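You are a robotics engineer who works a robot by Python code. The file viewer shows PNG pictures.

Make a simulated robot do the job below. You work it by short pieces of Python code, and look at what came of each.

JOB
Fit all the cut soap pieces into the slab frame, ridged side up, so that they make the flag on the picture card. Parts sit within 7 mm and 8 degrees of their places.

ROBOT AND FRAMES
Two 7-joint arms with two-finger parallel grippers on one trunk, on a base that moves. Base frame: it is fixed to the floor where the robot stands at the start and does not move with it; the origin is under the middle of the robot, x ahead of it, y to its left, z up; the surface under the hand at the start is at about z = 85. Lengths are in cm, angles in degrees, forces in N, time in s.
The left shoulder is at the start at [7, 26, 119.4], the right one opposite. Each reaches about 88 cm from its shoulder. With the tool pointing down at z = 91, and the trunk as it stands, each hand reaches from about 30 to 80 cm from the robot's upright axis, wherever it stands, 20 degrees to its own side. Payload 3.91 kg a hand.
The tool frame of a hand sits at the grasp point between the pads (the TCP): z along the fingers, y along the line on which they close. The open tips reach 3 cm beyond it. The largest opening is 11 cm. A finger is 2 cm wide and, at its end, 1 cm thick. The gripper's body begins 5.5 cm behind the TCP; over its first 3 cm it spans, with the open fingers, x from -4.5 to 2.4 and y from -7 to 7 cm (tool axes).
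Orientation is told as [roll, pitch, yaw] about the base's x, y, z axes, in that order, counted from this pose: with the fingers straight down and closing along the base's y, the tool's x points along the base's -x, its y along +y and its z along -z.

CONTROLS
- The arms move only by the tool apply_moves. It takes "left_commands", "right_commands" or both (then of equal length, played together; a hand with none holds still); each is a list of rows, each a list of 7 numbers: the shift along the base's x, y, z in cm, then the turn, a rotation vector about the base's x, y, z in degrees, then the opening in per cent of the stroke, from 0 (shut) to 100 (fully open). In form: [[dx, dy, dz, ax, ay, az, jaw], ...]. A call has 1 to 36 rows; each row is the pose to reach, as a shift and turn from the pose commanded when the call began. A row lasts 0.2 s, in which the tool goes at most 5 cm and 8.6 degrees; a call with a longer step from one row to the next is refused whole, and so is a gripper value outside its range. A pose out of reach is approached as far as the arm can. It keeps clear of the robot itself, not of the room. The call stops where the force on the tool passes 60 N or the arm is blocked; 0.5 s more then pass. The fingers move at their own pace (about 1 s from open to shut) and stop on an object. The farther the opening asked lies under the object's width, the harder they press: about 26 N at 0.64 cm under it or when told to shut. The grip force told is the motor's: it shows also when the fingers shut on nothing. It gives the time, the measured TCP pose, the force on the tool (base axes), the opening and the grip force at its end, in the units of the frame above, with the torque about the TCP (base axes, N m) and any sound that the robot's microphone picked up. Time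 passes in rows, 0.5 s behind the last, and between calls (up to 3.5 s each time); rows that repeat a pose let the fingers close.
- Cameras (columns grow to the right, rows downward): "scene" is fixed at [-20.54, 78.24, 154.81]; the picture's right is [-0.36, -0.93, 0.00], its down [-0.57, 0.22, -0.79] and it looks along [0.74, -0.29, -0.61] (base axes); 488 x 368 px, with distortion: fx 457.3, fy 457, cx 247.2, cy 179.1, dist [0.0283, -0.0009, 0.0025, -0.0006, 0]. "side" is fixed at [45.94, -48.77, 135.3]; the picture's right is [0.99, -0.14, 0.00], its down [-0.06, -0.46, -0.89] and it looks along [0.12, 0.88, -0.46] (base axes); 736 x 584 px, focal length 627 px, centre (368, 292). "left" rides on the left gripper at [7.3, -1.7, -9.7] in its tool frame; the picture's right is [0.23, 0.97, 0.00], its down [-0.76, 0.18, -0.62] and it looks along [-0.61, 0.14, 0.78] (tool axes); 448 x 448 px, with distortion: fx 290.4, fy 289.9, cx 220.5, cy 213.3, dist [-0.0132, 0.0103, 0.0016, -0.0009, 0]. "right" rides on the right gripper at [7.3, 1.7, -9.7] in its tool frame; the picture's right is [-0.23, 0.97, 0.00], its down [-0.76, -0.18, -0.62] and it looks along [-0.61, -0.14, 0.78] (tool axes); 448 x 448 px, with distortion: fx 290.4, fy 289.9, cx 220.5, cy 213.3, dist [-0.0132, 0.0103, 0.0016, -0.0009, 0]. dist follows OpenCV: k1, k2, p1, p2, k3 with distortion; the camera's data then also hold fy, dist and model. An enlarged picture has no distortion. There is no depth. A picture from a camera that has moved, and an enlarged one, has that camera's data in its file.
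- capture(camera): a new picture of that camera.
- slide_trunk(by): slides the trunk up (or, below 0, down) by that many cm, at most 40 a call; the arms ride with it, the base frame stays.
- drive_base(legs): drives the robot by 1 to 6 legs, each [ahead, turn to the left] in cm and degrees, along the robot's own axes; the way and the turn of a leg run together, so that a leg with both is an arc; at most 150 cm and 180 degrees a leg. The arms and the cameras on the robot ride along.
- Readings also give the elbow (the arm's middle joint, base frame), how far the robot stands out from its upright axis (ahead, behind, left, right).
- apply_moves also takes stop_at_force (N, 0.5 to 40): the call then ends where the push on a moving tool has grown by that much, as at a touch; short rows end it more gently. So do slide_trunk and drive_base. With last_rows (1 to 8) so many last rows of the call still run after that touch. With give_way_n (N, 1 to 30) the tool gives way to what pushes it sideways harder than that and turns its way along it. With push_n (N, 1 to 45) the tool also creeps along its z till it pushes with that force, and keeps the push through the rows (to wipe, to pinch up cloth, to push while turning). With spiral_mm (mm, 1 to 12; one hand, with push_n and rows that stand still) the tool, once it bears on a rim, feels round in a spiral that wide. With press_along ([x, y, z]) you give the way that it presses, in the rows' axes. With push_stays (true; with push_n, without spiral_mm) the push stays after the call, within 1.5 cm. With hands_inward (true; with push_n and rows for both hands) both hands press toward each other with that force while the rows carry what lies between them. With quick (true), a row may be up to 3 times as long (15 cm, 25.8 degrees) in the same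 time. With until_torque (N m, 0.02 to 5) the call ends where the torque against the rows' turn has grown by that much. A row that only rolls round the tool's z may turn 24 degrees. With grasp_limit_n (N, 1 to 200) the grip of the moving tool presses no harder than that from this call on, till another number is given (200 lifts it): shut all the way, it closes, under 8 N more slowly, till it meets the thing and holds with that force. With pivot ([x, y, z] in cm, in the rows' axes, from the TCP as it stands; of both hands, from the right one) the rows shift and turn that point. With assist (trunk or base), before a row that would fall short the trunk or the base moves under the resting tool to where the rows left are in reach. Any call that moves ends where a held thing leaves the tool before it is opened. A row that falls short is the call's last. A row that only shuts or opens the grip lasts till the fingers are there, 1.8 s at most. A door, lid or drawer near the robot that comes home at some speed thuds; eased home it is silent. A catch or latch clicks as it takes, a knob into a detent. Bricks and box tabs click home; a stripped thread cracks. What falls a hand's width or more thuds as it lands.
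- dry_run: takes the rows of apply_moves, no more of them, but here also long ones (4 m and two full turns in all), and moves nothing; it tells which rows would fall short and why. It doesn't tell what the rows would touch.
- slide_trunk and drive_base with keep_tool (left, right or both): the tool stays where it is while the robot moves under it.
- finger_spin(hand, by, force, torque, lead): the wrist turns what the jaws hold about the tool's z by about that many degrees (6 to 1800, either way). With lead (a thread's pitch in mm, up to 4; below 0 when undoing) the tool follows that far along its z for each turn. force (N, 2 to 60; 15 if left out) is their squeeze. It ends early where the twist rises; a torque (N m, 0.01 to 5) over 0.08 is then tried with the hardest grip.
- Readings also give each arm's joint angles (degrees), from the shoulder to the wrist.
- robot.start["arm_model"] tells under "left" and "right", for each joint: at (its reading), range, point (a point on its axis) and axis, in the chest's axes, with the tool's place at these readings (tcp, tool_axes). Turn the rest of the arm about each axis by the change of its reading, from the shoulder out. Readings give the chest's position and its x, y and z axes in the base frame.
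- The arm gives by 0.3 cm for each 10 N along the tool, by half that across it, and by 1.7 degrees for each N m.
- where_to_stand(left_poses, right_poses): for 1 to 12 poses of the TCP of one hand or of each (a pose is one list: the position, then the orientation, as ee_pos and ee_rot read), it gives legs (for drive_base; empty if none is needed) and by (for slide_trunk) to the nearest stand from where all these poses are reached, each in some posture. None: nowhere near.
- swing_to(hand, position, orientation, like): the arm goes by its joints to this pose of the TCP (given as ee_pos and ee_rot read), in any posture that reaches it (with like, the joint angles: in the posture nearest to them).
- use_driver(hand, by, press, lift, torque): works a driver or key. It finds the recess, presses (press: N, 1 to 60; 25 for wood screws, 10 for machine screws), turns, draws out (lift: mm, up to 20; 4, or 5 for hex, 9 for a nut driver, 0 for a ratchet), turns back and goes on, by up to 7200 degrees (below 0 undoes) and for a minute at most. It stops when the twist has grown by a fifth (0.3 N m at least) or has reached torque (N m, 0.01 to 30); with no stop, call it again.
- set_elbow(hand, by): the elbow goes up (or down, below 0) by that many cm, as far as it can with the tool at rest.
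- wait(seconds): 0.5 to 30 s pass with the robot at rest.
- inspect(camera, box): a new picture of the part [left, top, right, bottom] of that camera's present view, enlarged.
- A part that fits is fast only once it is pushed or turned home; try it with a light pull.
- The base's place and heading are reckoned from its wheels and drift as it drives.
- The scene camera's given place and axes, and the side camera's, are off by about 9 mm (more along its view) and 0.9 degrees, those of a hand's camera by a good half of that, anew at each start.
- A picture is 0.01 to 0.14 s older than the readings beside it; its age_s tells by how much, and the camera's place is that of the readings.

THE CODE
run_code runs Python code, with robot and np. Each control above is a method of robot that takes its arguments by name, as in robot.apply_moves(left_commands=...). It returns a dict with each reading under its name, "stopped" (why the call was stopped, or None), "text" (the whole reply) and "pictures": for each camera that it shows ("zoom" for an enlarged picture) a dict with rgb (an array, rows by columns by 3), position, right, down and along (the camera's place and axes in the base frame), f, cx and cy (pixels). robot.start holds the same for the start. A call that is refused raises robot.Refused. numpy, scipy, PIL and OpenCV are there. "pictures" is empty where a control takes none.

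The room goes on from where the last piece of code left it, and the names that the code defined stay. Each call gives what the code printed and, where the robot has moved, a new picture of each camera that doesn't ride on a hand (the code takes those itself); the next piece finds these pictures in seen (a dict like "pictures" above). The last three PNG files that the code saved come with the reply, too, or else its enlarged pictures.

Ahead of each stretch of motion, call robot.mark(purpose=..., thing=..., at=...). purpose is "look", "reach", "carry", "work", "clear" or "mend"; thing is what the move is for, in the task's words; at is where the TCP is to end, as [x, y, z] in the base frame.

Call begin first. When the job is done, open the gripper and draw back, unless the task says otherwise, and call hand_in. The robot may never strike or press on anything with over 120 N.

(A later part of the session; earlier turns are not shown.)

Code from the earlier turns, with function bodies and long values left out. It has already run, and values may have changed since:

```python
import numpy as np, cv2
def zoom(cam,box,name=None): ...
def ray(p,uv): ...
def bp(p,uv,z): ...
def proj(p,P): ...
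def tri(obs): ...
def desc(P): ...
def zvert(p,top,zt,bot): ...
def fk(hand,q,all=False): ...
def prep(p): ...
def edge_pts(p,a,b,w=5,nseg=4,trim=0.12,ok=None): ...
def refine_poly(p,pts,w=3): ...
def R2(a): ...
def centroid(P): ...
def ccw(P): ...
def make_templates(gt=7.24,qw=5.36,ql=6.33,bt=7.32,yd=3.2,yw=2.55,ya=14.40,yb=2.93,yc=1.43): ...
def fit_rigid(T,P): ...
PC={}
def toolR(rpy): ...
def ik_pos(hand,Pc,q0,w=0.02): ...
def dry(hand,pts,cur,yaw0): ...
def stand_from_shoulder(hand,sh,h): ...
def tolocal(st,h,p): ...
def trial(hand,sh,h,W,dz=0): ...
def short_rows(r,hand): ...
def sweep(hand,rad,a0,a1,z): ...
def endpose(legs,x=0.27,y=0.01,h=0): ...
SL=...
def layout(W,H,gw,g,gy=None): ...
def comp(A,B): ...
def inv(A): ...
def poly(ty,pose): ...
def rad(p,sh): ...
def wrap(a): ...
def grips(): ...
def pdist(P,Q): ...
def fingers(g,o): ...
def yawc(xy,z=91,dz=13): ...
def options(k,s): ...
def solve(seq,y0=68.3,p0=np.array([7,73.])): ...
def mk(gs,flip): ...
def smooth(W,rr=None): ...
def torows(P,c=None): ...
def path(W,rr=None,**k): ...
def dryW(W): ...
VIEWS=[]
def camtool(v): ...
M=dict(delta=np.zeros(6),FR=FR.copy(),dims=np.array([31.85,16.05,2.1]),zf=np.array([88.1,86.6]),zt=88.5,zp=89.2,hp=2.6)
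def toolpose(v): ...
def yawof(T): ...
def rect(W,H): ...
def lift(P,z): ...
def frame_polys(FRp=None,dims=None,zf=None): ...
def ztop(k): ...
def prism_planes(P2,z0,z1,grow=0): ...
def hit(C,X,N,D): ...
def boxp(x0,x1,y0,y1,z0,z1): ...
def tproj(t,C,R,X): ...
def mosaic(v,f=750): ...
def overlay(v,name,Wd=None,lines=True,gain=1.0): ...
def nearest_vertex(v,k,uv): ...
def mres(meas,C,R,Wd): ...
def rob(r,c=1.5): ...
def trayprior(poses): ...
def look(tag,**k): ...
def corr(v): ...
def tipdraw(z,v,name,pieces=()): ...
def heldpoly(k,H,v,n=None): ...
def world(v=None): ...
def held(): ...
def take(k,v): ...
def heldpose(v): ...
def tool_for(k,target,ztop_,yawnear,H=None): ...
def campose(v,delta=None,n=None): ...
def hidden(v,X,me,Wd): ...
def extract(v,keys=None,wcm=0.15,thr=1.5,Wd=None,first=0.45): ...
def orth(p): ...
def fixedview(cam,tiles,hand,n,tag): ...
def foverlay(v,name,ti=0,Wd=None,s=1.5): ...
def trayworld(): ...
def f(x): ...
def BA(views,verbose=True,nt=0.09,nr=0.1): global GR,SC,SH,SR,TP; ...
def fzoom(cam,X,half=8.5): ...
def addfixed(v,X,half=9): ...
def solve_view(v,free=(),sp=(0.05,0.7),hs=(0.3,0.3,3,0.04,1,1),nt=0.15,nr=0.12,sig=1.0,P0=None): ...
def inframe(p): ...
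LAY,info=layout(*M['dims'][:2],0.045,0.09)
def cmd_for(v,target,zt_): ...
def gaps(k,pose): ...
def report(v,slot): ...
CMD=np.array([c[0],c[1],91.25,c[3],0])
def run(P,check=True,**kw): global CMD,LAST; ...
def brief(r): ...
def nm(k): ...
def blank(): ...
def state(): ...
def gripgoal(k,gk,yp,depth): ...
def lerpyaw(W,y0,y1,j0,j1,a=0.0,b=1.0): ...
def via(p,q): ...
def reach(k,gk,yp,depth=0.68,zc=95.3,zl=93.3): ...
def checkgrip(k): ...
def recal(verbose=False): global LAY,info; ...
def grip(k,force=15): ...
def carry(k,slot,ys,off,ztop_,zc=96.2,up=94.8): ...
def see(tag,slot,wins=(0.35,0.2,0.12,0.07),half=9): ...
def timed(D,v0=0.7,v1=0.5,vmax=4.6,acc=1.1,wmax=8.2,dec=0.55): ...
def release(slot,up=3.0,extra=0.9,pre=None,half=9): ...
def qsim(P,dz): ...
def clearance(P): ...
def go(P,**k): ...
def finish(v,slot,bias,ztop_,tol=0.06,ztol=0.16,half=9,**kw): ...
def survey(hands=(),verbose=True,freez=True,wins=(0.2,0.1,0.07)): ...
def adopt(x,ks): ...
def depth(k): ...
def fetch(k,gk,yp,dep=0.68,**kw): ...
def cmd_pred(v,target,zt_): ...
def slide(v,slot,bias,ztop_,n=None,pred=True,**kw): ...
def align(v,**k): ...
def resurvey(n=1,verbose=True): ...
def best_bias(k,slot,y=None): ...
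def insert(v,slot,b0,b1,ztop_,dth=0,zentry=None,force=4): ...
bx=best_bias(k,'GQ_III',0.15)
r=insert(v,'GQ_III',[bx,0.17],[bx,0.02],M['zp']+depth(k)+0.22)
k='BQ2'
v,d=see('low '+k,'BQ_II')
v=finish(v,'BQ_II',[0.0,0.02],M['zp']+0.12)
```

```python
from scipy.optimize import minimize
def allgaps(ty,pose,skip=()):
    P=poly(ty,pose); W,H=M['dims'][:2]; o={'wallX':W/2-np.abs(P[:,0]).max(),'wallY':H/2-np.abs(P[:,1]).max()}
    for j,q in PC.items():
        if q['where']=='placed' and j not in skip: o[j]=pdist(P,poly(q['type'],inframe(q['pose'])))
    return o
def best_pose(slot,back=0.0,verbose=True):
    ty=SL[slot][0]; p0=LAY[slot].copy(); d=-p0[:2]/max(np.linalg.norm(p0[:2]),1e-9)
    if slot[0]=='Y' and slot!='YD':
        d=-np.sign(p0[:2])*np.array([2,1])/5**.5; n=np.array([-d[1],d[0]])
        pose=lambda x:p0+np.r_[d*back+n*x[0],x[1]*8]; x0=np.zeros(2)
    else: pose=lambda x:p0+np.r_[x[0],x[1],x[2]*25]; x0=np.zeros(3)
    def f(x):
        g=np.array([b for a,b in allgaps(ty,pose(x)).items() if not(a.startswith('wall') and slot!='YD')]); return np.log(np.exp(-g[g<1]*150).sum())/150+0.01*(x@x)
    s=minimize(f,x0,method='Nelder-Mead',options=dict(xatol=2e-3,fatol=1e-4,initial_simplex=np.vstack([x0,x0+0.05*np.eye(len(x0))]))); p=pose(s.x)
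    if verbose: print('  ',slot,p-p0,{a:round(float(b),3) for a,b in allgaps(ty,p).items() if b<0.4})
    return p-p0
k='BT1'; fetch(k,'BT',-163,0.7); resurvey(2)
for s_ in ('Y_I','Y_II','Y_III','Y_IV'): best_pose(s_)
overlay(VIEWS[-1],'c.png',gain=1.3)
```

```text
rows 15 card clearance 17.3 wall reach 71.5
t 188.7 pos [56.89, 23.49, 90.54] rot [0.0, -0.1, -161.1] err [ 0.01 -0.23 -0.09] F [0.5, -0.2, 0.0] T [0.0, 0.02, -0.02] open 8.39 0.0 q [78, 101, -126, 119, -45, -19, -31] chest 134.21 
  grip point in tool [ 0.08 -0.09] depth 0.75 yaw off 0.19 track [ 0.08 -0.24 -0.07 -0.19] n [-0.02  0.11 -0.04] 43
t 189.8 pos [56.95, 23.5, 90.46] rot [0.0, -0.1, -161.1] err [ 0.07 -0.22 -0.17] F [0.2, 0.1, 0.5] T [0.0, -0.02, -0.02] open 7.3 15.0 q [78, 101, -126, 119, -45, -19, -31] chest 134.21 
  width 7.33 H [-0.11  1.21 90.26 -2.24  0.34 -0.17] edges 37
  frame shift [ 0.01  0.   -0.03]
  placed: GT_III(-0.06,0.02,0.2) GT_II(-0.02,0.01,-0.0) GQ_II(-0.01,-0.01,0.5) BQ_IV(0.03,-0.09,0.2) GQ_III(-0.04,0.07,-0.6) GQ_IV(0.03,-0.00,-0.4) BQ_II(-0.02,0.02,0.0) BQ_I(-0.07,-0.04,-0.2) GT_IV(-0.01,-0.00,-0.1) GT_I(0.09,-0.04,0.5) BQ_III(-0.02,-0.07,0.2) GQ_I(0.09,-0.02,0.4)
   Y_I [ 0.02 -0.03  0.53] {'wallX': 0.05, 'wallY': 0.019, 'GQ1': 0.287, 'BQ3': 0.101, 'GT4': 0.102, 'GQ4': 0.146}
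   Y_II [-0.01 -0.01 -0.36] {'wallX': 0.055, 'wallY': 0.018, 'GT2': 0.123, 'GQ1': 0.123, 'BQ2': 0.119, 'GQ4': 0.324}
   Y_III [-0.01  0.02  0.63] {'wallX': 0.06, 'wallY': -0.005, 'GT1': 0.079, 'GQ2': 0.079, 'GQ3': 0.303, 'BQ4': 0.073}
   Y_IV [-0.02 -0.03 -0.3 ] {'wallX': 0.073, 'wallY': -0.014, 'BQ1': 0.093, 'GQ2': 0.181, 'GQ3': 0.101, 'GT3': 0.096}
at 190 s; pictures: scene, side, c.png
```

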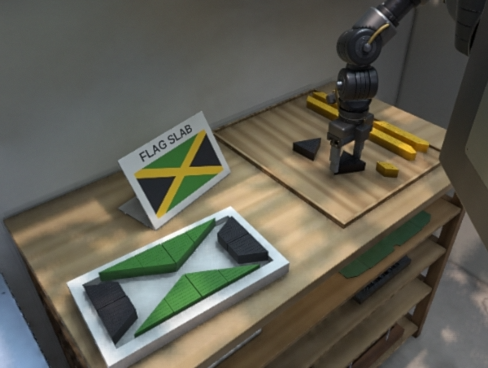

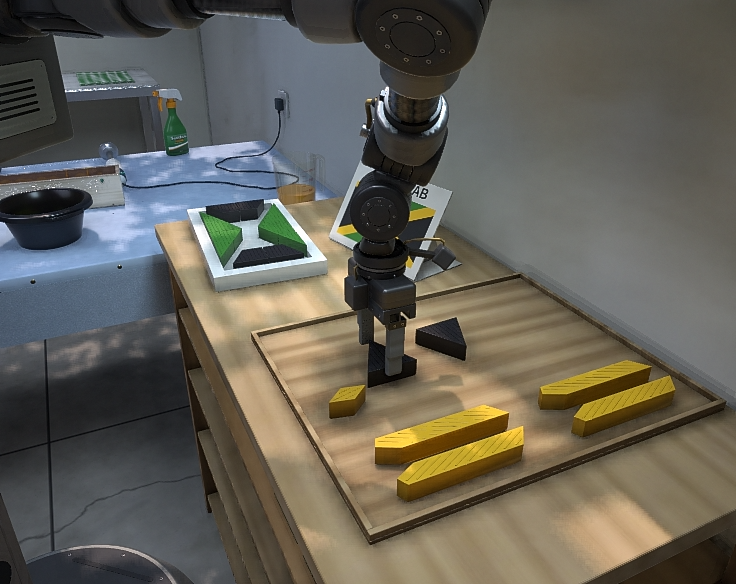

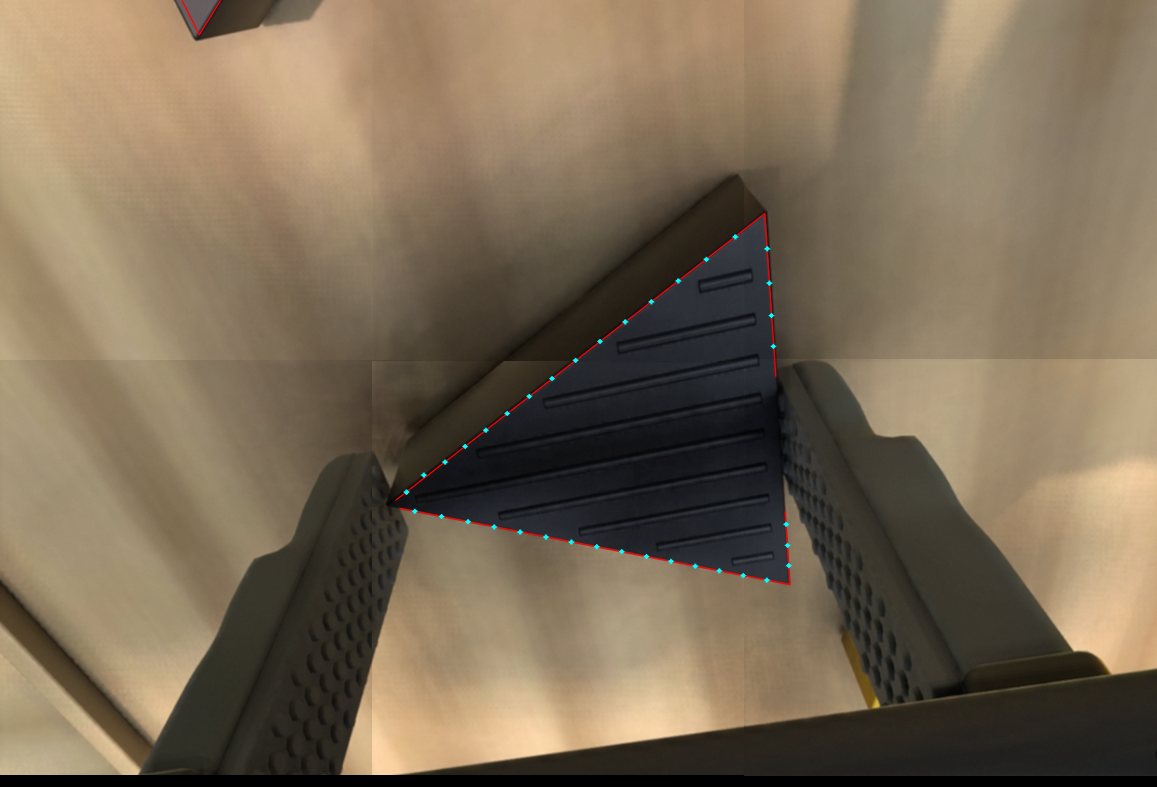

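```python
TSET=np.array([0.14,-0.13,0.03]); TRK=np.array([0.12,-0.15,0.02])
go(carry(k,'BT_N',-166,[0.5,0.03],M['zp']+depth(k)+0.5))
v,d=see('low '+k,'BT_N'); overlay(v,'a.png',gain=1.3); assert abs(d[0]-0.5)<0.35 and abs(d[1])<0.35
v=finish(v,'BT_N',[-0.06,0.03],M['zp']+depth(k)+0.2,extra=0.8); overlay(v,'b.png',gain=1.3)
k='BT2'; fetch(k,'BT',-159,0.7); resurvey()
go(carry(k,'BT_P',-166,[-0.5,-0.03],M['zp']+depth(k)+0.5))
v,d=see('low '+k,'BT_P'); assert abs(d[0]+0.5)<0.35 and abs(d[1])<0.35
v=finish(v,'BT_P',[0.03,-0.03],M['zp']+depth(k)+0.2,extra=0.8); overlay(v,'c.png',gain=1.3)
```

```text
rows 18 card clearance 12.6 wall reach 71.5
t 193.7 pos [38.26, 64.41, 92.42] rot [-0.2, -0.2, -165.0] err [ 0.07  0.09 -0.16] F [-0.6, -0.3, -0.5] T [-0.02, 0.01, 0.02] open 7.3 15.0 q [81, 32, -107, 100, -69, -11, 30] chest 134.22 
  low BT1 Fout:2/0.03 GT1:12/0.02 GT2:16/0.08 GQ1:14/0.09 BT1:37/0.06 GQ2:32/0.05 GQ3:19/0.05 BQ2:19/0.04 GT4:10/0.24 BQ4:23/0.13 GQ4:2/0.17
  side GT1:35/0.02 GT2:35/0.23 GQ1:40/0.13 BT1:29/0.27 GQ2:30/0.05 GQ3:22/0.12 BQ2:38/0.12 BQ3:26/0.15 GT3:21/0.10 GT4:35/0.08 BQ4:38/0.11 GQ4:40/0.07
  scene GT2:35/0.05 GQ1:22/0.02 BT1:22/0.11 GQ2:6/0.31 GQ3:3/0.11 BQ2:23/0.06 BQ4:11/0.06 GQ4:7/0.10
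  n [ 0.07  0.01 -0.14 -0.1  -0.07  0.09] sd [0.01 0.01 0.01] track [ 0.11 -0.04 -0.15  0.02]
  H [-0.17  1.21 89.92 -2.11  0.71  0.14] sd [0.01 0.01 0.1  0.01 0.21 0.22]
  held off slot [ 0.59 -0.05 -0.31] top z 90.31 tilt [-0.16  0.6 ] gaps {}
t 194.6 pos [38.37, 63.67, 92.37] rot [-0.3, -0.2, -165.0] err [ 0.11 -0.07  0.04] F [-0.8, -0.3, -0.7] T [-0.03, -0.01, 0.06] open 7.3 15.2 q [80, 33, -107, 101, -69, -12, 30] chest 134.23 
  slid BT1 Fout:5/0.05 GT1:13/0.04 GT2:16/0.04 GQ1:11/0.08 BT1:37/0.04 GQ2:31/0.04 GQ3:17/0.07 BQ2:16/0.02 GT4:11/0.18 BQ4:22/0.16 GQ4:6/0.31
  side GT1:35/0.05 GT2:35/0.22 GQ1:40/0.14 BT1:29/0.03 GQ2:30/0.07 GQ3:22/0.11 BQ2:35/0.09 BQ3:24/0.15 GT3:15/0.11 GT4:35/0.09 BQ4:36/0.06 GQ4:40/0.07
  scene GT2:35/0.06 GQ1:22/0.03 BT1:23/0.18 GQ2:8/0.17 GQ3:3/0.09 BQ2:21/0.05 BQ4:10/0.09 GQ4:7/0.09
  n [ 0.01  0.02 -0.11 -0.07 -0.04 -0.  ] sd [0.01 0.01 0.01] track [ 0.15 -0.1  -0.   -0.29]
  H [-0.16  1.18 89.75 -2.16 -0.11  0.34] sd [0.01 0.01 0.12 0.01 0.2  0.2 ]
  held off slot [-0.    0.02 -0.5 ] top z 90.16 tilt [-0.04 -0.32] gaps {'BQ2': 0.089, 'BQ4': 0.062}
t 196.3 pos [38.29, 63.53, 95.4] rot [-0.1, 0.0, -164.9] err [ 0.03 -0.21  0.07] F [0.2, 0.4, 0.4] T [0.02, -0.01, -0.04] open 8.13 0.1 q [84, 34, -106, 104, -72, -10, 33] chest 134.22 
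  released BT1 Fin:1/0.01 Fout:28/0.04 Ffl:2/0.22 GT1:13/0.01 GT2:35/0.05 GQ1:27/0.07 BT1:43/0.06 GQ2:33/0.03 GQ3:23/0.03 BQ2:25/0.10 GT4:19/0.19 BQ4:32/0.17 GQ4:5/0.09
  side GT1:35/0.05 GT2:35/0.14 GQ1:40/0.12 BT1:40/0.07 BQ1:12/0.37 GQ2:30/0.05 GQ3:21/0.08 BQ2:40/0.07 BQ3:37/0.13 GT3:26/0.07 GT4:35/0.08 BQ4:40/0.07 GQ4:40/0.08
  scene GT1:6/0.60 GT2:35/0.08 GQ1:23/0.07 BT1:43/0.12 GQ2:11/0.20 GQ3:3/0.05 BQ2:32/0.11 BQ4:29/0.11 GQ4:9/0.07
  n [ 0.08  0.01 -0.17 -0.07  0.03  0.14] sd [0.01 0.01 0.01] track [ 0.22 -0.2   0.13 -0.06]
  moved BT1 [ 0.02 -0.04  0.5 ]
  placed: GT_III(-0.07,0.01,0.2) GT_II(-0.02,0.02,-0.0) GQ_II(-0.00,-0.01,0.5) BT_N(-0.05,0.00,0.0) BQ_IV(0.03,-0.10,0.2) GQ_III(-0.02,0.06,-0.6) GQ_IV(0.04,-0.01,-0.4) BQ_II(-0.03,0.02,0.1) BQ_I(-0.07,-0.04,-0.2) GT_IV(-0.01,0.00,-0.1) GT_I(0.09,-0.03,0.5) BQ_III(-0.03,-0.07,0.3) GQ_I(0.09,-0.02,0.4)
  rows 17 card clearance 12.1 wall reach 83.1
t 200.1 pos [67.69, 27.23, 90.67] rot [0.0, 0.1, -157.1] err [ 0.06 -0.15  0.08] F [0.5, -0.4, 0.3] T [-0.02, 0.01, 0.02] open 8.39 0.0 q [72, 93, -112, 98, -50, -4, -42] chest 133.78 
  grip point in tool [-0.01  0.03] depth 0.67 yaw off 0.3 track [ 0.12 -0.12  0.05 -0.3 ] n [ 0.13  0.   -0.05] 43
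t 201.3 pos [67.77, 27.26, 90.61] rot [0.1, 0.0, -157.1] err [ 0.14 -0.12  0.02] F [0.3, 0.3, 0.2] T [0.02, 0.01, 0.0] open 7.31 14.5 q [72, 93, -112, 98, -50, -4, -42] chest 133.78 
  width 7.33 H [  0.03  -1.24 -90.09  -2.37  -0.79   0.63] edges 37
  frame shift [ 0.01  0.   -0.02]
  placed: GT_III(-0.07,0.02,0.2) GT_II(-0.03,0.01,-0.0) GQ_II(-0.01,-0.01,0.5) BT_N(-0.05,0.01,0.1) BQ_IV(-0.00,-0.10,-0.1) GQ_III(-0.03,0.07,-0.6) GQ_IV(0.04,-0.00,-0.3) BQ_II(-0.03,0.02,0.0) BQ_I(-0.07,-0.04,-0.1) GT_IV(0.00,0.00,-0.2) GT_I(0.09,-0.03,0.4) BQ_III(-0.03,-0.06,0.3) GQ_I(0.09,-0.02,0.4)
  rows 21 card clearance 9.7 wall reach 83.1
t 205.8 pos [35.18, 76.45, 92.77] rot [0.1, 0.1, -164.7] err [ 0.15 -0.16  0.19] F [0.5, 0.2, -0.6] T [-0.02, 0.02, -0.02] open 7.31 14.0 q [82, 14, -108, 69, -69, 0, 19] chest 133.8 
  low BT2 Fout:6/0.02 GT2:2/0.10 GQ1:11/0.07 BT1:3/0.03 BQ1:22/0.02 BT2:37/0.05 GQ2:15/0.08 GQ3:24/0.09 BQ3:12/0.08 GT3:25/0.10 GT4:16/0.15 GQ4:11/0.16
  side GT1:25/0.02 GT2:35/0.19 GQ1:40/0.08 BT1:43/0.04 BQ1:13/0.15 BT2:21/0.28 GQ2:40/0.06 GQ3:40/0.06 BQ2:29/0.02 BQ3:23/0.07 GT3:35/0.12 GT4:35/0.07 BQ4:38/0.09 GQ4:40/0.07
  scene GQ1:3/0.27 BQ1:20/0.11 BT2:27/0.06 GQ2:7/0.05 GQ3:2/0.07 BQ3:27/0.08 GT3:1/0.07 GT4:25/0.02 GQ4:26/0.04
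  n [ 0.08  0.08  0.06  0.04 -0.15  0.06] sd [0.01 0.01 0.01] track [ 0.23 -0.17  0.1  -0.11]
  H [  0.01  -1.25 -89.93  -2.35  -0.3    0.27] sd [0.01 0.01 0.13 0.01 0.23 0.25]
  moved BQ1 [-0.    0.03  0.08]
  held off slot [-0.54 -0.17  0.05] top z 90.32 tilt [-0.36 -0.31] gaps {}
t 206.6 pos [34.85, 77.04, 92.44] rot [0.1, 0.1, -164.7] err [ 0.05 -0.04  0.19] F [-0.9, -1.5, -0.7] T [0.0, -0.02, -0.03] open 7.31 13.9 q [82, 13, -108, 67, -69, 0, 18] chest 133.8 
  slid BT2 Fout:6/0.05 GQ1:8/0.10 BQ1:23/0.01 BT2:37/0.07 GQ2:12/0.07 GQ3:22/0.08 BQ3:11/0.09 GT3:21/0.07 GT4:16/0.12 GQ4:10/0.13
  side GT1:25/0.02 GT2:35/0.14 GQ1:40/0.07 BT1:43/0.04 BQ1:16/0.15 BT2:22/0.24 GQ2:40/0.06 GQ3:40/0.05 BQ2:29/0.02 BQ3:21/0.08 GT3:35/0.13 GT4:35/0.05 BQ4:38/0.08 GQ4:40/0.06
  scene GQ1:3/0.28 BQ1:18/0.11 BT2:27/0.05 GQ2:5/0.07 BQ3:20/0.10 GT4:25/0.03 GQ4:26/0.04
  n [ 0.02 -0.03 -0.13 -0.05 -0.12  0.08] sd [0.01 0.01 0.01] track [ 0.08 -0.19  0.13 -0.06]
  H [  0.01  -1.24 -89.83  -2.36  -0.24   0.41] sd [0.01 0.01 0.14 0.01 0.24 0.26]
  held off slot [-0.01  0.08  0.14] top z 90.02 tilt [-0.5  -0.32] gaps {'BQ1': 0.122, 'BQ3': 0.026}
t 207.4 pos [35.06, 77.05, 92.36] rot [0.1, 0.0, -164.7] err [ 0.17 -0.09  0.18] F [-0.3, -0.5, -0.3] T [-0.03, 0.0, -0.01] open 7.31 14.4 q [82, 13, -108, 67, -69, 0, 18] chest 133.8 
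t 209.2 pos [35.07, 76.96, 95.34] rot [0.0, 0.1, -164.7] err [ 0.18 -0.18  0.16] F [0.3, 0.0, 0.4] T [-0.01, 0.0, -0.02] open 8.08 0.0 q [84, 14, -106, 70, -72, 1, 20] chest 133.8 
  released BT2 Fin:4/0.08 Fout:23/0.04 Ffl:2/0.39 GT2:10/0.05 GQ1:15/0.08 BT1:7/0.02 BQ1:40/0.07 BT2:43/0.15 GQ2:16/0.06 GQ3:23/0.09 BQ3:25/0.12 GT3:24/0.04 GT4:34/0.11 GQ4:22/0.13
  side GT1:26/0.08 GT2:35/0.14 GQ1:40/0.08 BT1:43/0.08 BQ1:26/0.25 BT2:36/0.31 GQ2:40/0.06 GQ3:39/0.04 BQ2:35/0.06 BQ3:40/0.11 GT3:34/0.07 GT4:35/0.05 BQ4:38/0.09 GQ4:40/0.08
  scene GQ1:3/0.25 BQ1:22/0.15 BT2:36/0.13 GQ2:8/0.09 GQ3:11/0.15 BQ3:30/0.10 GT3:10/0.08 GT4:26/0.05 GQ4:26/0.06
  n [ 0.07 -0.02 -0.03 -0.    0.1  -0.07] sd [0.01 0.01 0.01] track [ 0.24 -0.25  0.03  0.09]
  moved BT2 [ 0.08 -0.04  0.27]
  moved BQ3 [-0.01  0.04 -0.06]
  placed: GT_III(-0.07,0.02,0.3) GT_II(-0.02,0.02,0.0) GQ_II(-0.01,-0.00,0.5) BT_N(-0.04,0.01,0.1) BQ_IV(0.04,-0.11,0.1) BT_P(-0.03,-0.09,0.3) GQ_III(-0.04,0.06,-0.6) GQ_IV(0.04,-0.01,-0.5) BQ_II(-0.02,0.01,0.0) BQ_I(-0.04,-0.03,0.3) GT_IV(-0.00,-0.01,-0.0) GT_I(0.09,-0.03,0.5) BQ_III(-0.02,-0.06,0.3) GQ_I(0.08,-0.02,0.5)
at 209 s; pictures: scene, side, a.png, b.png, c.png
```

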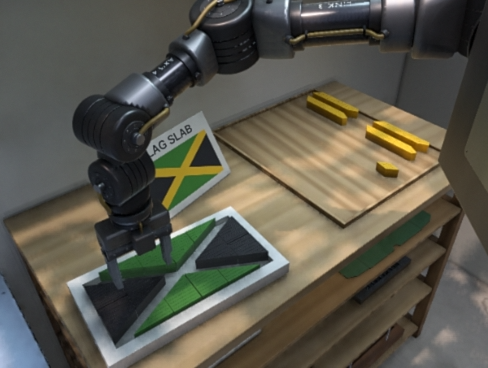

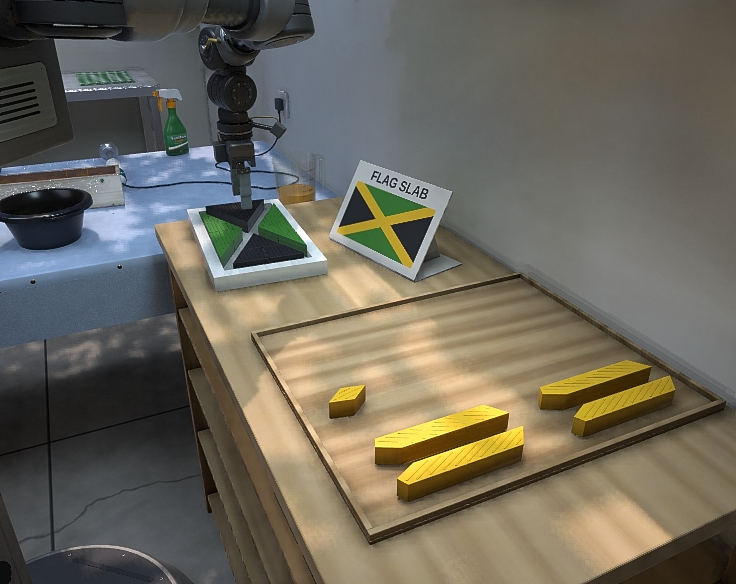

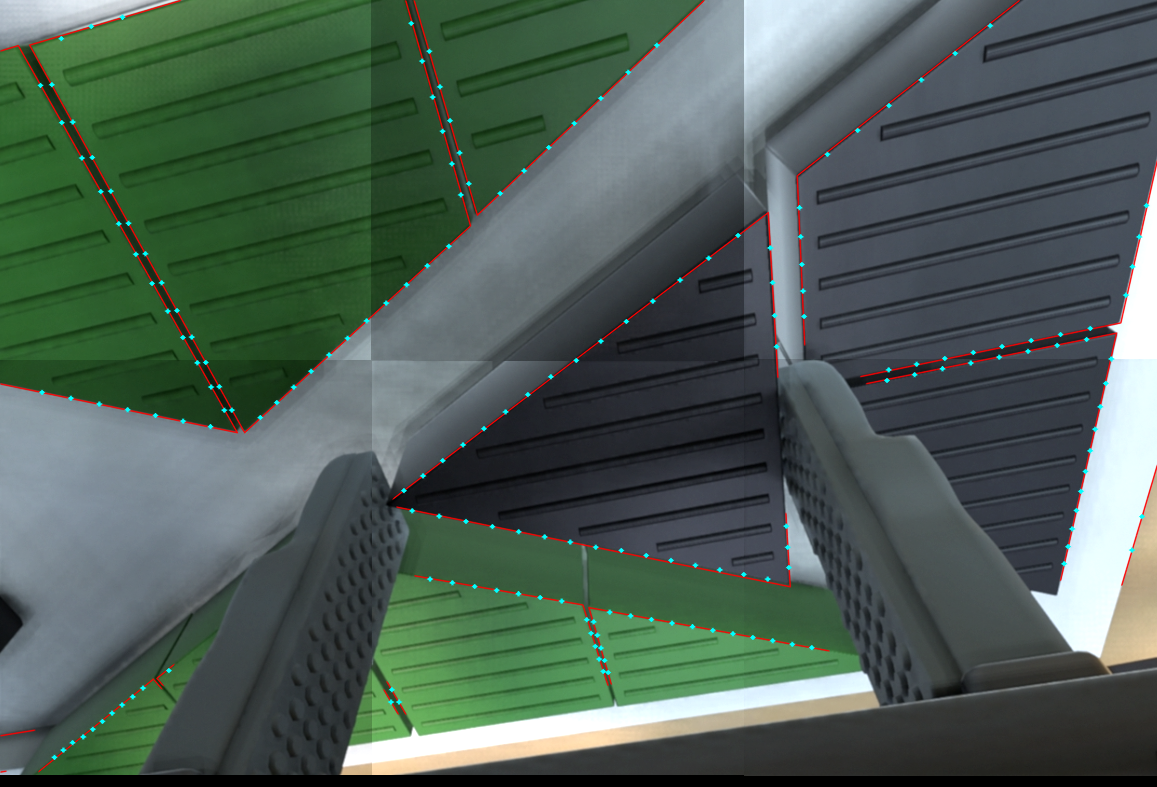

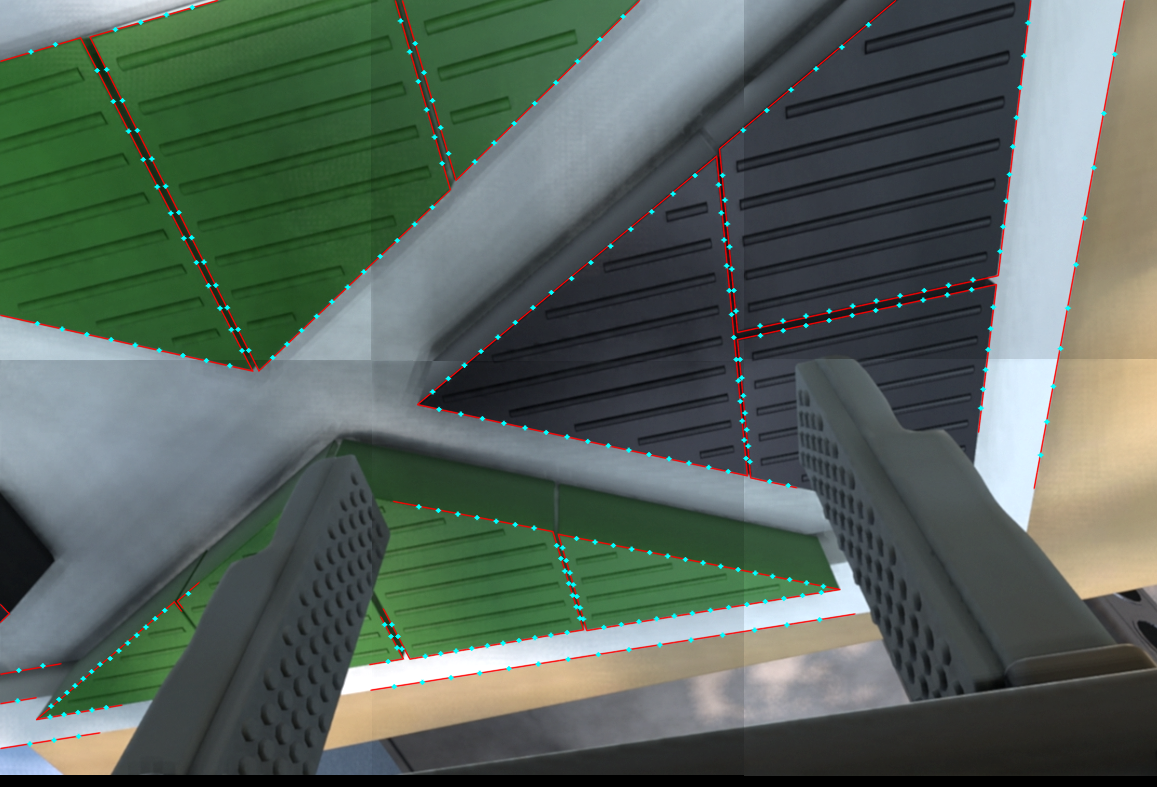

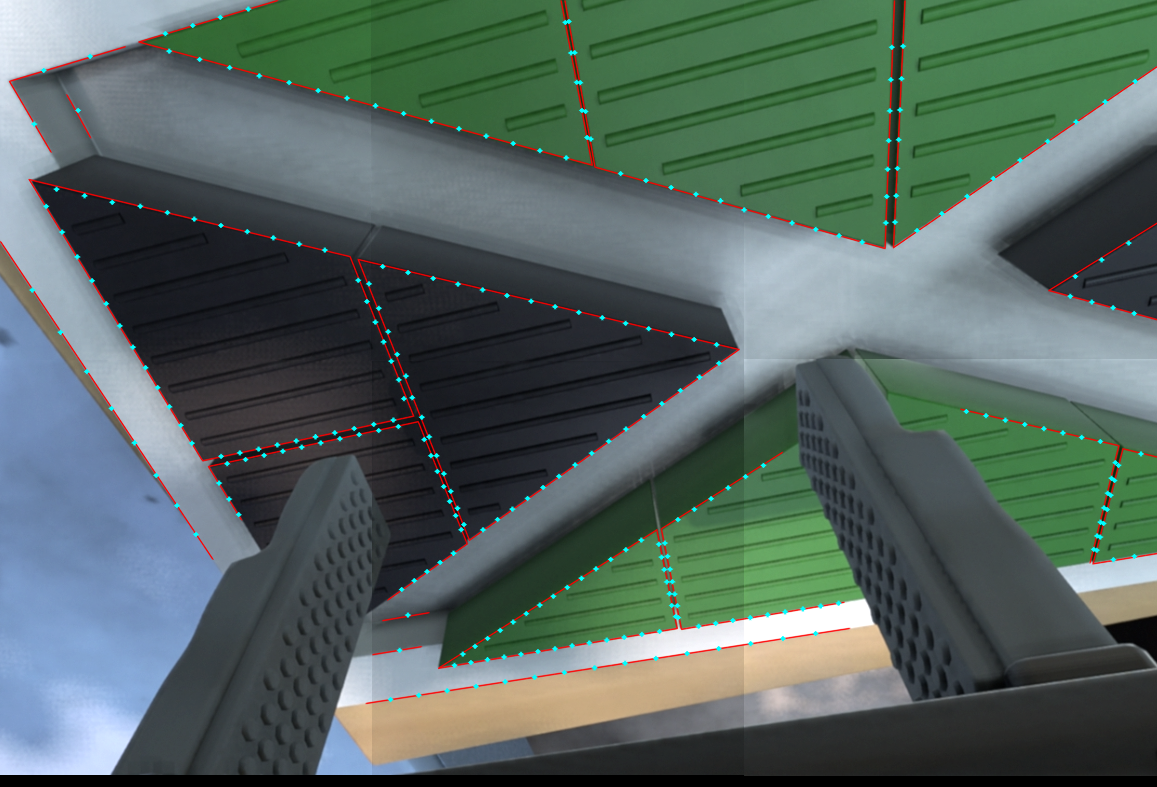

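```python
def lane_dir(slot): return -np.sign(LAY[slot][:2])*np.array([2,1])/5**.5
def carry3(k,slot,ys,off,ztop_):
    L0=LAY[slot].copy(); LAY[slot]=L0+[0,0,off[2]]
    try: return carry(k,slot,ys,off[:2],ztop_)
    finally: LAY[slot]=L0
k='Y4'; fetch(k,'Ym',-163,0.72); resurvey(2)
for s_ in ('Y_I','Y_II','Y_III'): best_pose(s_)
b=best_pose('Y_IV',0.35)
go(carry3(k,'Y_IV',-283,b,M['zp']+2.67+0.55))
v,d=see('hover '+k,'Y_IV',half=11); overlay(v,'c.png'); foverlay(v['fx'][0],'a.png'); foverlay(v['fx'][1],'b.png')
```

```text
rows 25 card clearance 11.2 wall reach 94.9
t 214.5 pos [85.8, 10.26, 90.58] rot [0.0, -0.2, -161.2] err [ 0.01 -0.08  0.01] F [0.1, 0.1, -0.4] T [0.02, 0.0, 0.0] open 3.72 0.1 q [47, 81, -120, 34, -26, 47, -56] chest 133.81 
  grip point in tool [0.06 0.02] depth 0.72 yaw off 0.09 track [ 0.07 -0.14  0.02 -0.09] n [-0.03 -0.1   0.05] 81
t 216.2 pos [85.77, 10.25, 90.58] rot [0.0, -0.2, -161.2] err [-0.02 -0.09  0.01] F [0.7, 0.5, 0.1] T [0.05, -0.03, -0.02] open 2.54 16.1 q [47, 81, -120, 34, -26, 47, -56] chest 133.81 
  width 2.58 H [   0.     -0.01 -153.92   -2.25   -0.59    1.68] edges 27
  frame shift [ 0.01  0.   -0.02]
  placed: GT_III(-0.07,0.02,0.2) GT_II(-0.02,0.01,0.0) GQ_II(-0.01,-0.01,0.5) BT_N(-0.05,0.01,0.1) BQ_IV(0.02,-0.11,0.1) BT_P(-0.05,-0.12,0.2) GQ_III(-0.03,0.06,-0.6) GQ_IV(0.04,-0.01,-0.5) BQ_II(-0.03,0.02,-0.0) BQ_I(-0.03,-0.03,0.3) GT_IV(0.00,-0.01,0.0) GT_I(0.10,-0.03,0.4) BQ_III(-0.03,-0.06,0.4) GQ_I(0.08,-0.02,0.4)
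   Y_I [ 0.02 -0.04  0.41] {'wallX': 0.04, 'wallY': 0.047, 'GQ1': 0.279, 'BT2': 0.145, 'BQ3': 0.116, 'GT4': 0.116, 'GQ4': 0.155}
   Y_II [-0.   -0.01 -0.19] {'wallX': 0.048, 'wallY': 0.04, 'GT2': 0.137, 'GQ1': 0.115, 'BT1': 0.118, 'BQ2': 0.119, 'GQ4': 0.308}
   Y_III [-0.01  0.02  0.49] {'wallX': 0.054, 'wallY': 0.014, 'GT1': 0.094, 'BT1': 0.093, 'GQ2': 0.085, 'GQ3': 0.287, 'BQ4': 0.088}
   Y_IV [-0.35  0.09 -0.23] {'wallX': 0.4, 'wallY': 0.118, 'BQ1': 0.115, 'BT2': 0.046, 'GQ2': 0.093, 'GQ3': 0.047, 'GT3': 0.058}
  rows 26 card clearance 7.8 wall reach 94.9
t 221.8 pos [38.58, 79.22, 94.64] rot [0.0, -0.1, 79.1] err [ 0.1  -0.15  0.09] F [-0.5, -0.5, -1.1] T [-0.02, -0.01, -0.02] open 2.53 15.4 q [84, 12, -110, 58, -69, 6, 127] chest 133.8 
  hover Y4 Fout:17/0.05 BQ1:18/0.04 BT2:35/0.06 GQ2:13/0.01 GQ3:24/0.02 BQ3:35/0.08 GT3:7/0.02 GT4:8/0.07 Y4:28/0.09
  side GT1:35/0.05 GT2:33/0.13 GQ1:40/0.13 BT1:43/0.04 BQ1:17/0.20 BT2:22/0.13 GQ2:40/0.09 GQ3:40/0.08 BQ2:21/0.05 BQ3:39/0.12 GT3:35/0.08 GT4:31/0.06 BQ4:36/0.08 GQ4:40/0.07 Y4:40/0.07
  scene GQ1:1/0.17 BQ1:40/0.04 BT2:43/0.29 GQ2:20/0.09 GQ3:14/0.08 BQ3:22/0.12 GT4:17/0.06 GQ4:23/0.04 Y4:44/0.09
  n [ 0.03 -0.01 -0.08  0.05  0.11 -0.08] sd [0.01 0.01 0.01] track [ 0.19 -0.17 -0.01  0.11]
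  H [  -0.12   -0.02 -153.59   -2.26    0.25    0.23] sd [0.02 0.01 0.07 0.01 0.38 0.14]
  held off slot [-0.48  0.08  0.22] top z 92.28 tilt [ 0.29 -0.02] gaps {'wallY': 0.15, 'BQ1': 0.183, 'BT2': 0.18, 'GQ2': -0.049, 'GQ3': -0.09, 'GT3': -0.022}
at 222 s; pictures: scene, side, c.png, a.png, b.png
```

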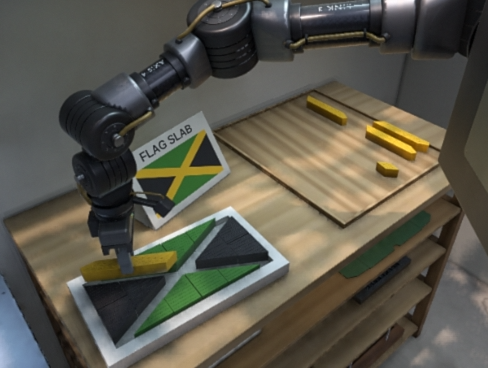

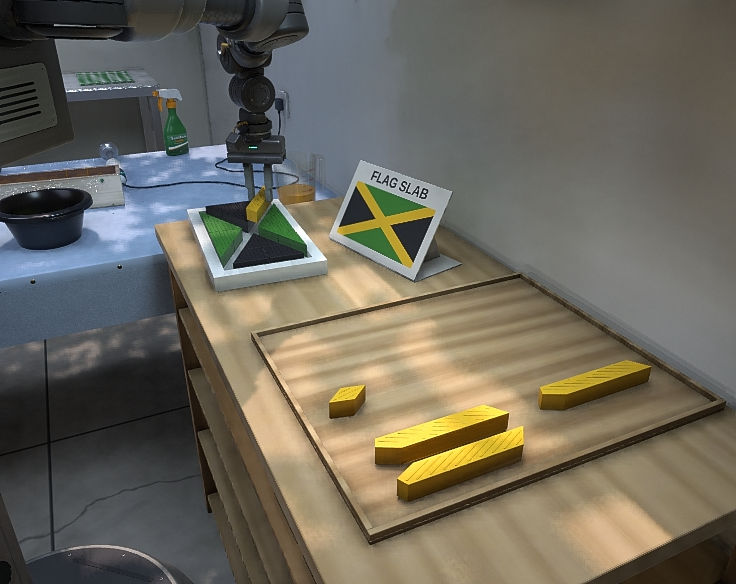

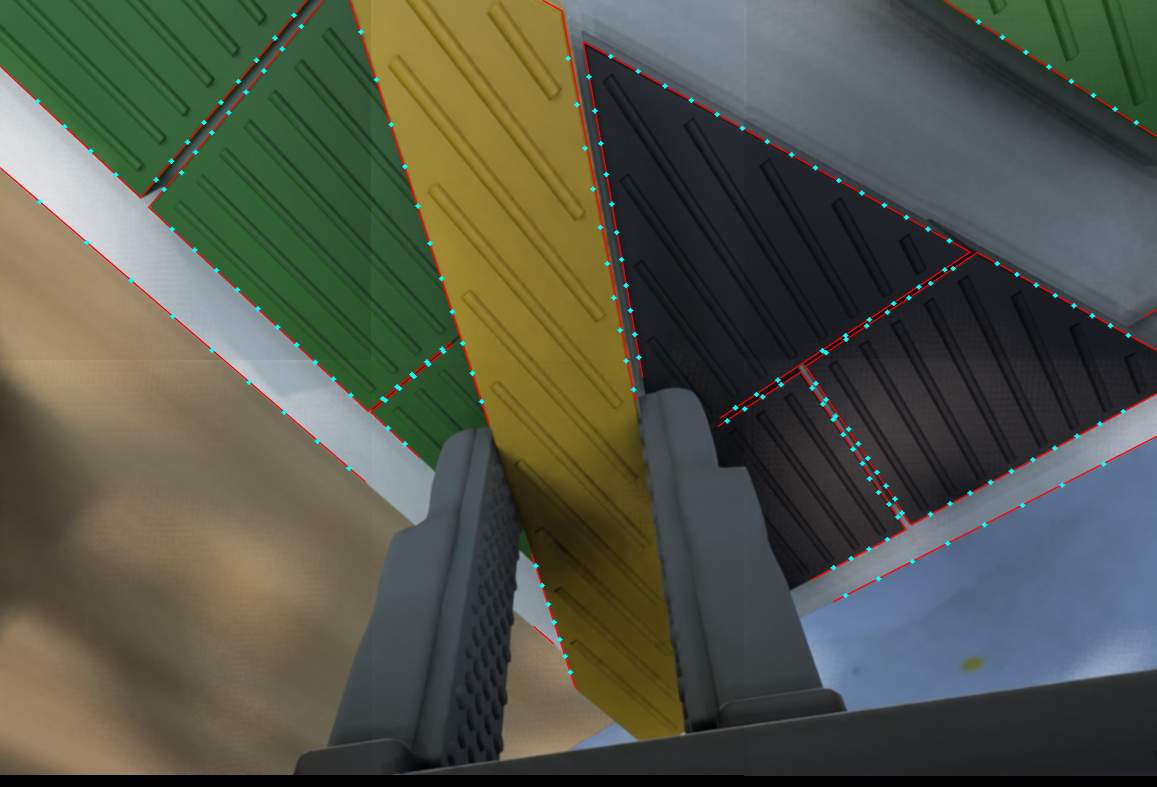

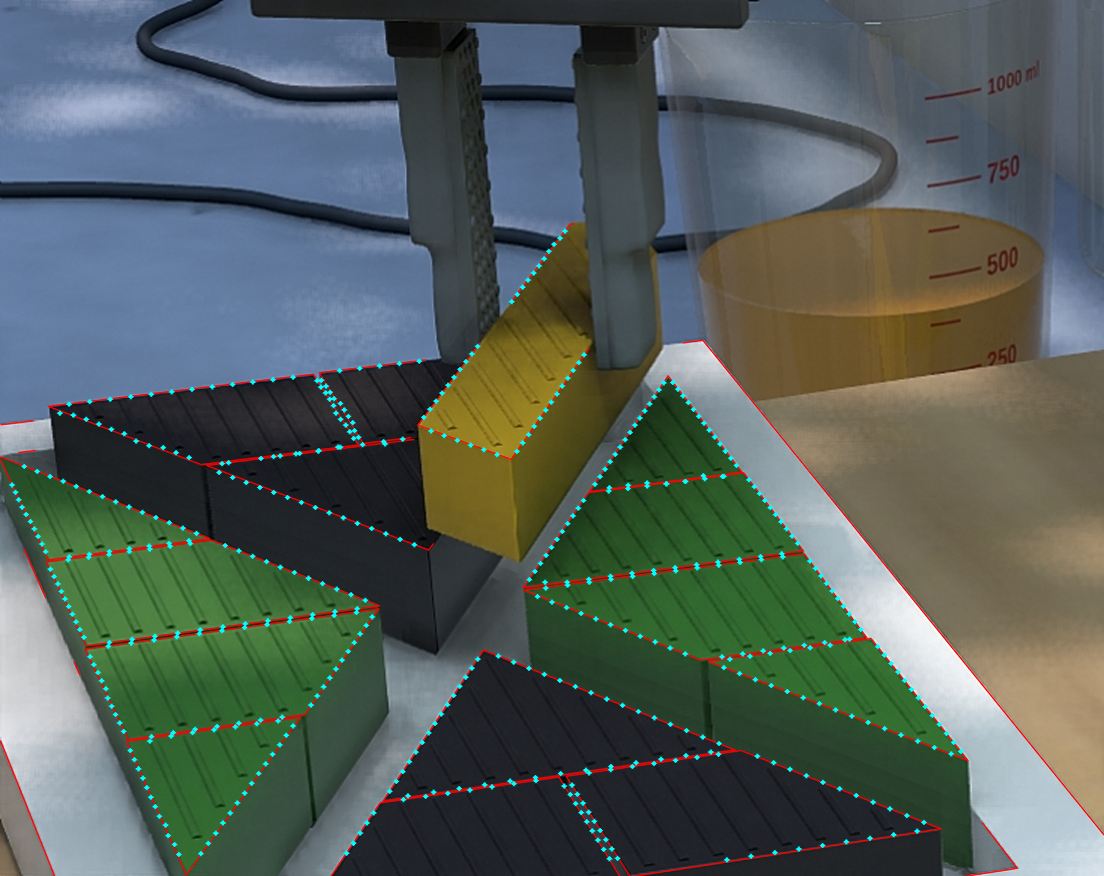

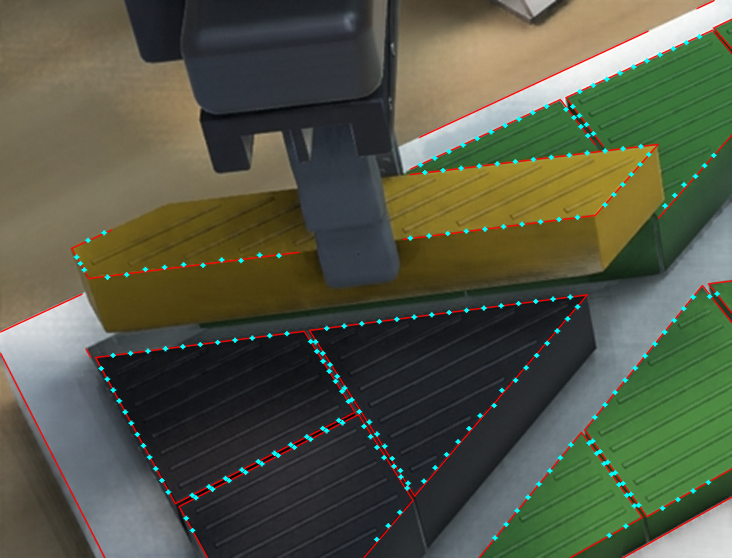

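```python
def to_entry(v,slot,b,z):
    c=cmd_pred(v,LAY[slot]+b,z); L=CMD[2]-c[2]
    return run([np.r_[CMD[:2]+(c[:2]-CMD[:2])*0.7,CMD[2]-0.25*L,CMD[3]+(c[3]-CMD[3])*0.7,0],np.r_[c[:2],CMD[2]-0.55*L,c[3],0],np.r_[c[:2],CMD[2]-0.82*L,c[3],0],c],stop_at_force=3)
b=best_pose('Y_IV',0.35)
r=to_entry(v,'Y_IV',b,M['zp']+2.67+0.03)
v,d=see('entry '+k,'Y_IV',wins=(0.25,0.12,0.07),half=11); b=best_pose('Y_IV',0.35); foverlay(v['fx'][0],'a.png'); overlay(v,'c.png')
```

```text
Y_IV [-0.35  0.09 -0.26] {'wallY': 0.112, 'BQ1': 0.138, 'BT2': 0.053, 'GQ2': 0.096, 'GQ3': 0.054, 'GT3': 0.067}
t 223.1 pos [38.58, 79.32, 94.09] rot [-0.1, -0.2, 78.6] err [ 0.12 -0.14  0.05] F [0.3, 0.2, -1.3] T [0.0, -0.01, -0.03] open 2.53 15.1 q [84, 12, -110, 57, -69, 6, 127] chest 133.79 
  entry Y4 Fout:17/0.07 BQ1:17/0.06 BT2:25/0.02 GQ2:11/0.03 GQ3:24/0.06 BQ3:35/0.07 GT3:8/0.01 GT4:7/0.08 Y4:28/0.06
  side GT1:35/0.04 GT2:33/0.12 GQ1:40/0.12 BT1:43/0.05 BQ1:15/0.29 BT2:21/0.11 GQ2:40/0.06 GQ3:40/0.07 BQ2:21/0.04 BQ3:39/0.14 GT3:35/0.06 GT4:31/0.07 BQ4:36/0.08 GQ4:40/0.06 Y4:40/0.15
  scene GQ1:1/0.17 BQ1:40/0.04 BT2:43/0.19 GQ2:21/0.10 GQ3:16/0.11 BQ3:22/0.09 GT4:17/0.07 GQ4:23/0.04 Y4:43/0.13
  n [ 0.1   0.17 -0.23  0.04  0.17  0.1 ] sd [0.01 0.01 0.01] track [ 0.12 -0.15 -0.01  0.16]
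  H [  -0.12   -0.01 -153.66   -2.22    0.06    0.24] sd [0.02 0.01 0.07 0.01 0.41 0.15]
  held off slot [-0.35  0.15 -0.29] top z 91.81 tilt [0.26 0.04] gaps {'wallX': 0.404, 'wallY': 0.171, 'BQ1': 0.077, 'BT2': 0.004, 'GQ2': 0.161, 'GQ3': 0.105, 'GT3': 0.124}
   Y_IV [-0.35  0.09 -0.33] {'wallY': 0.105, 'BQ1': 0.132, 'BT2': 0.054, 'GQ2': 0.112, 'GQ3': 0.056, 'GT3': 0.066}
at 223 s; pictures: scene, side, a.png, c.png
```

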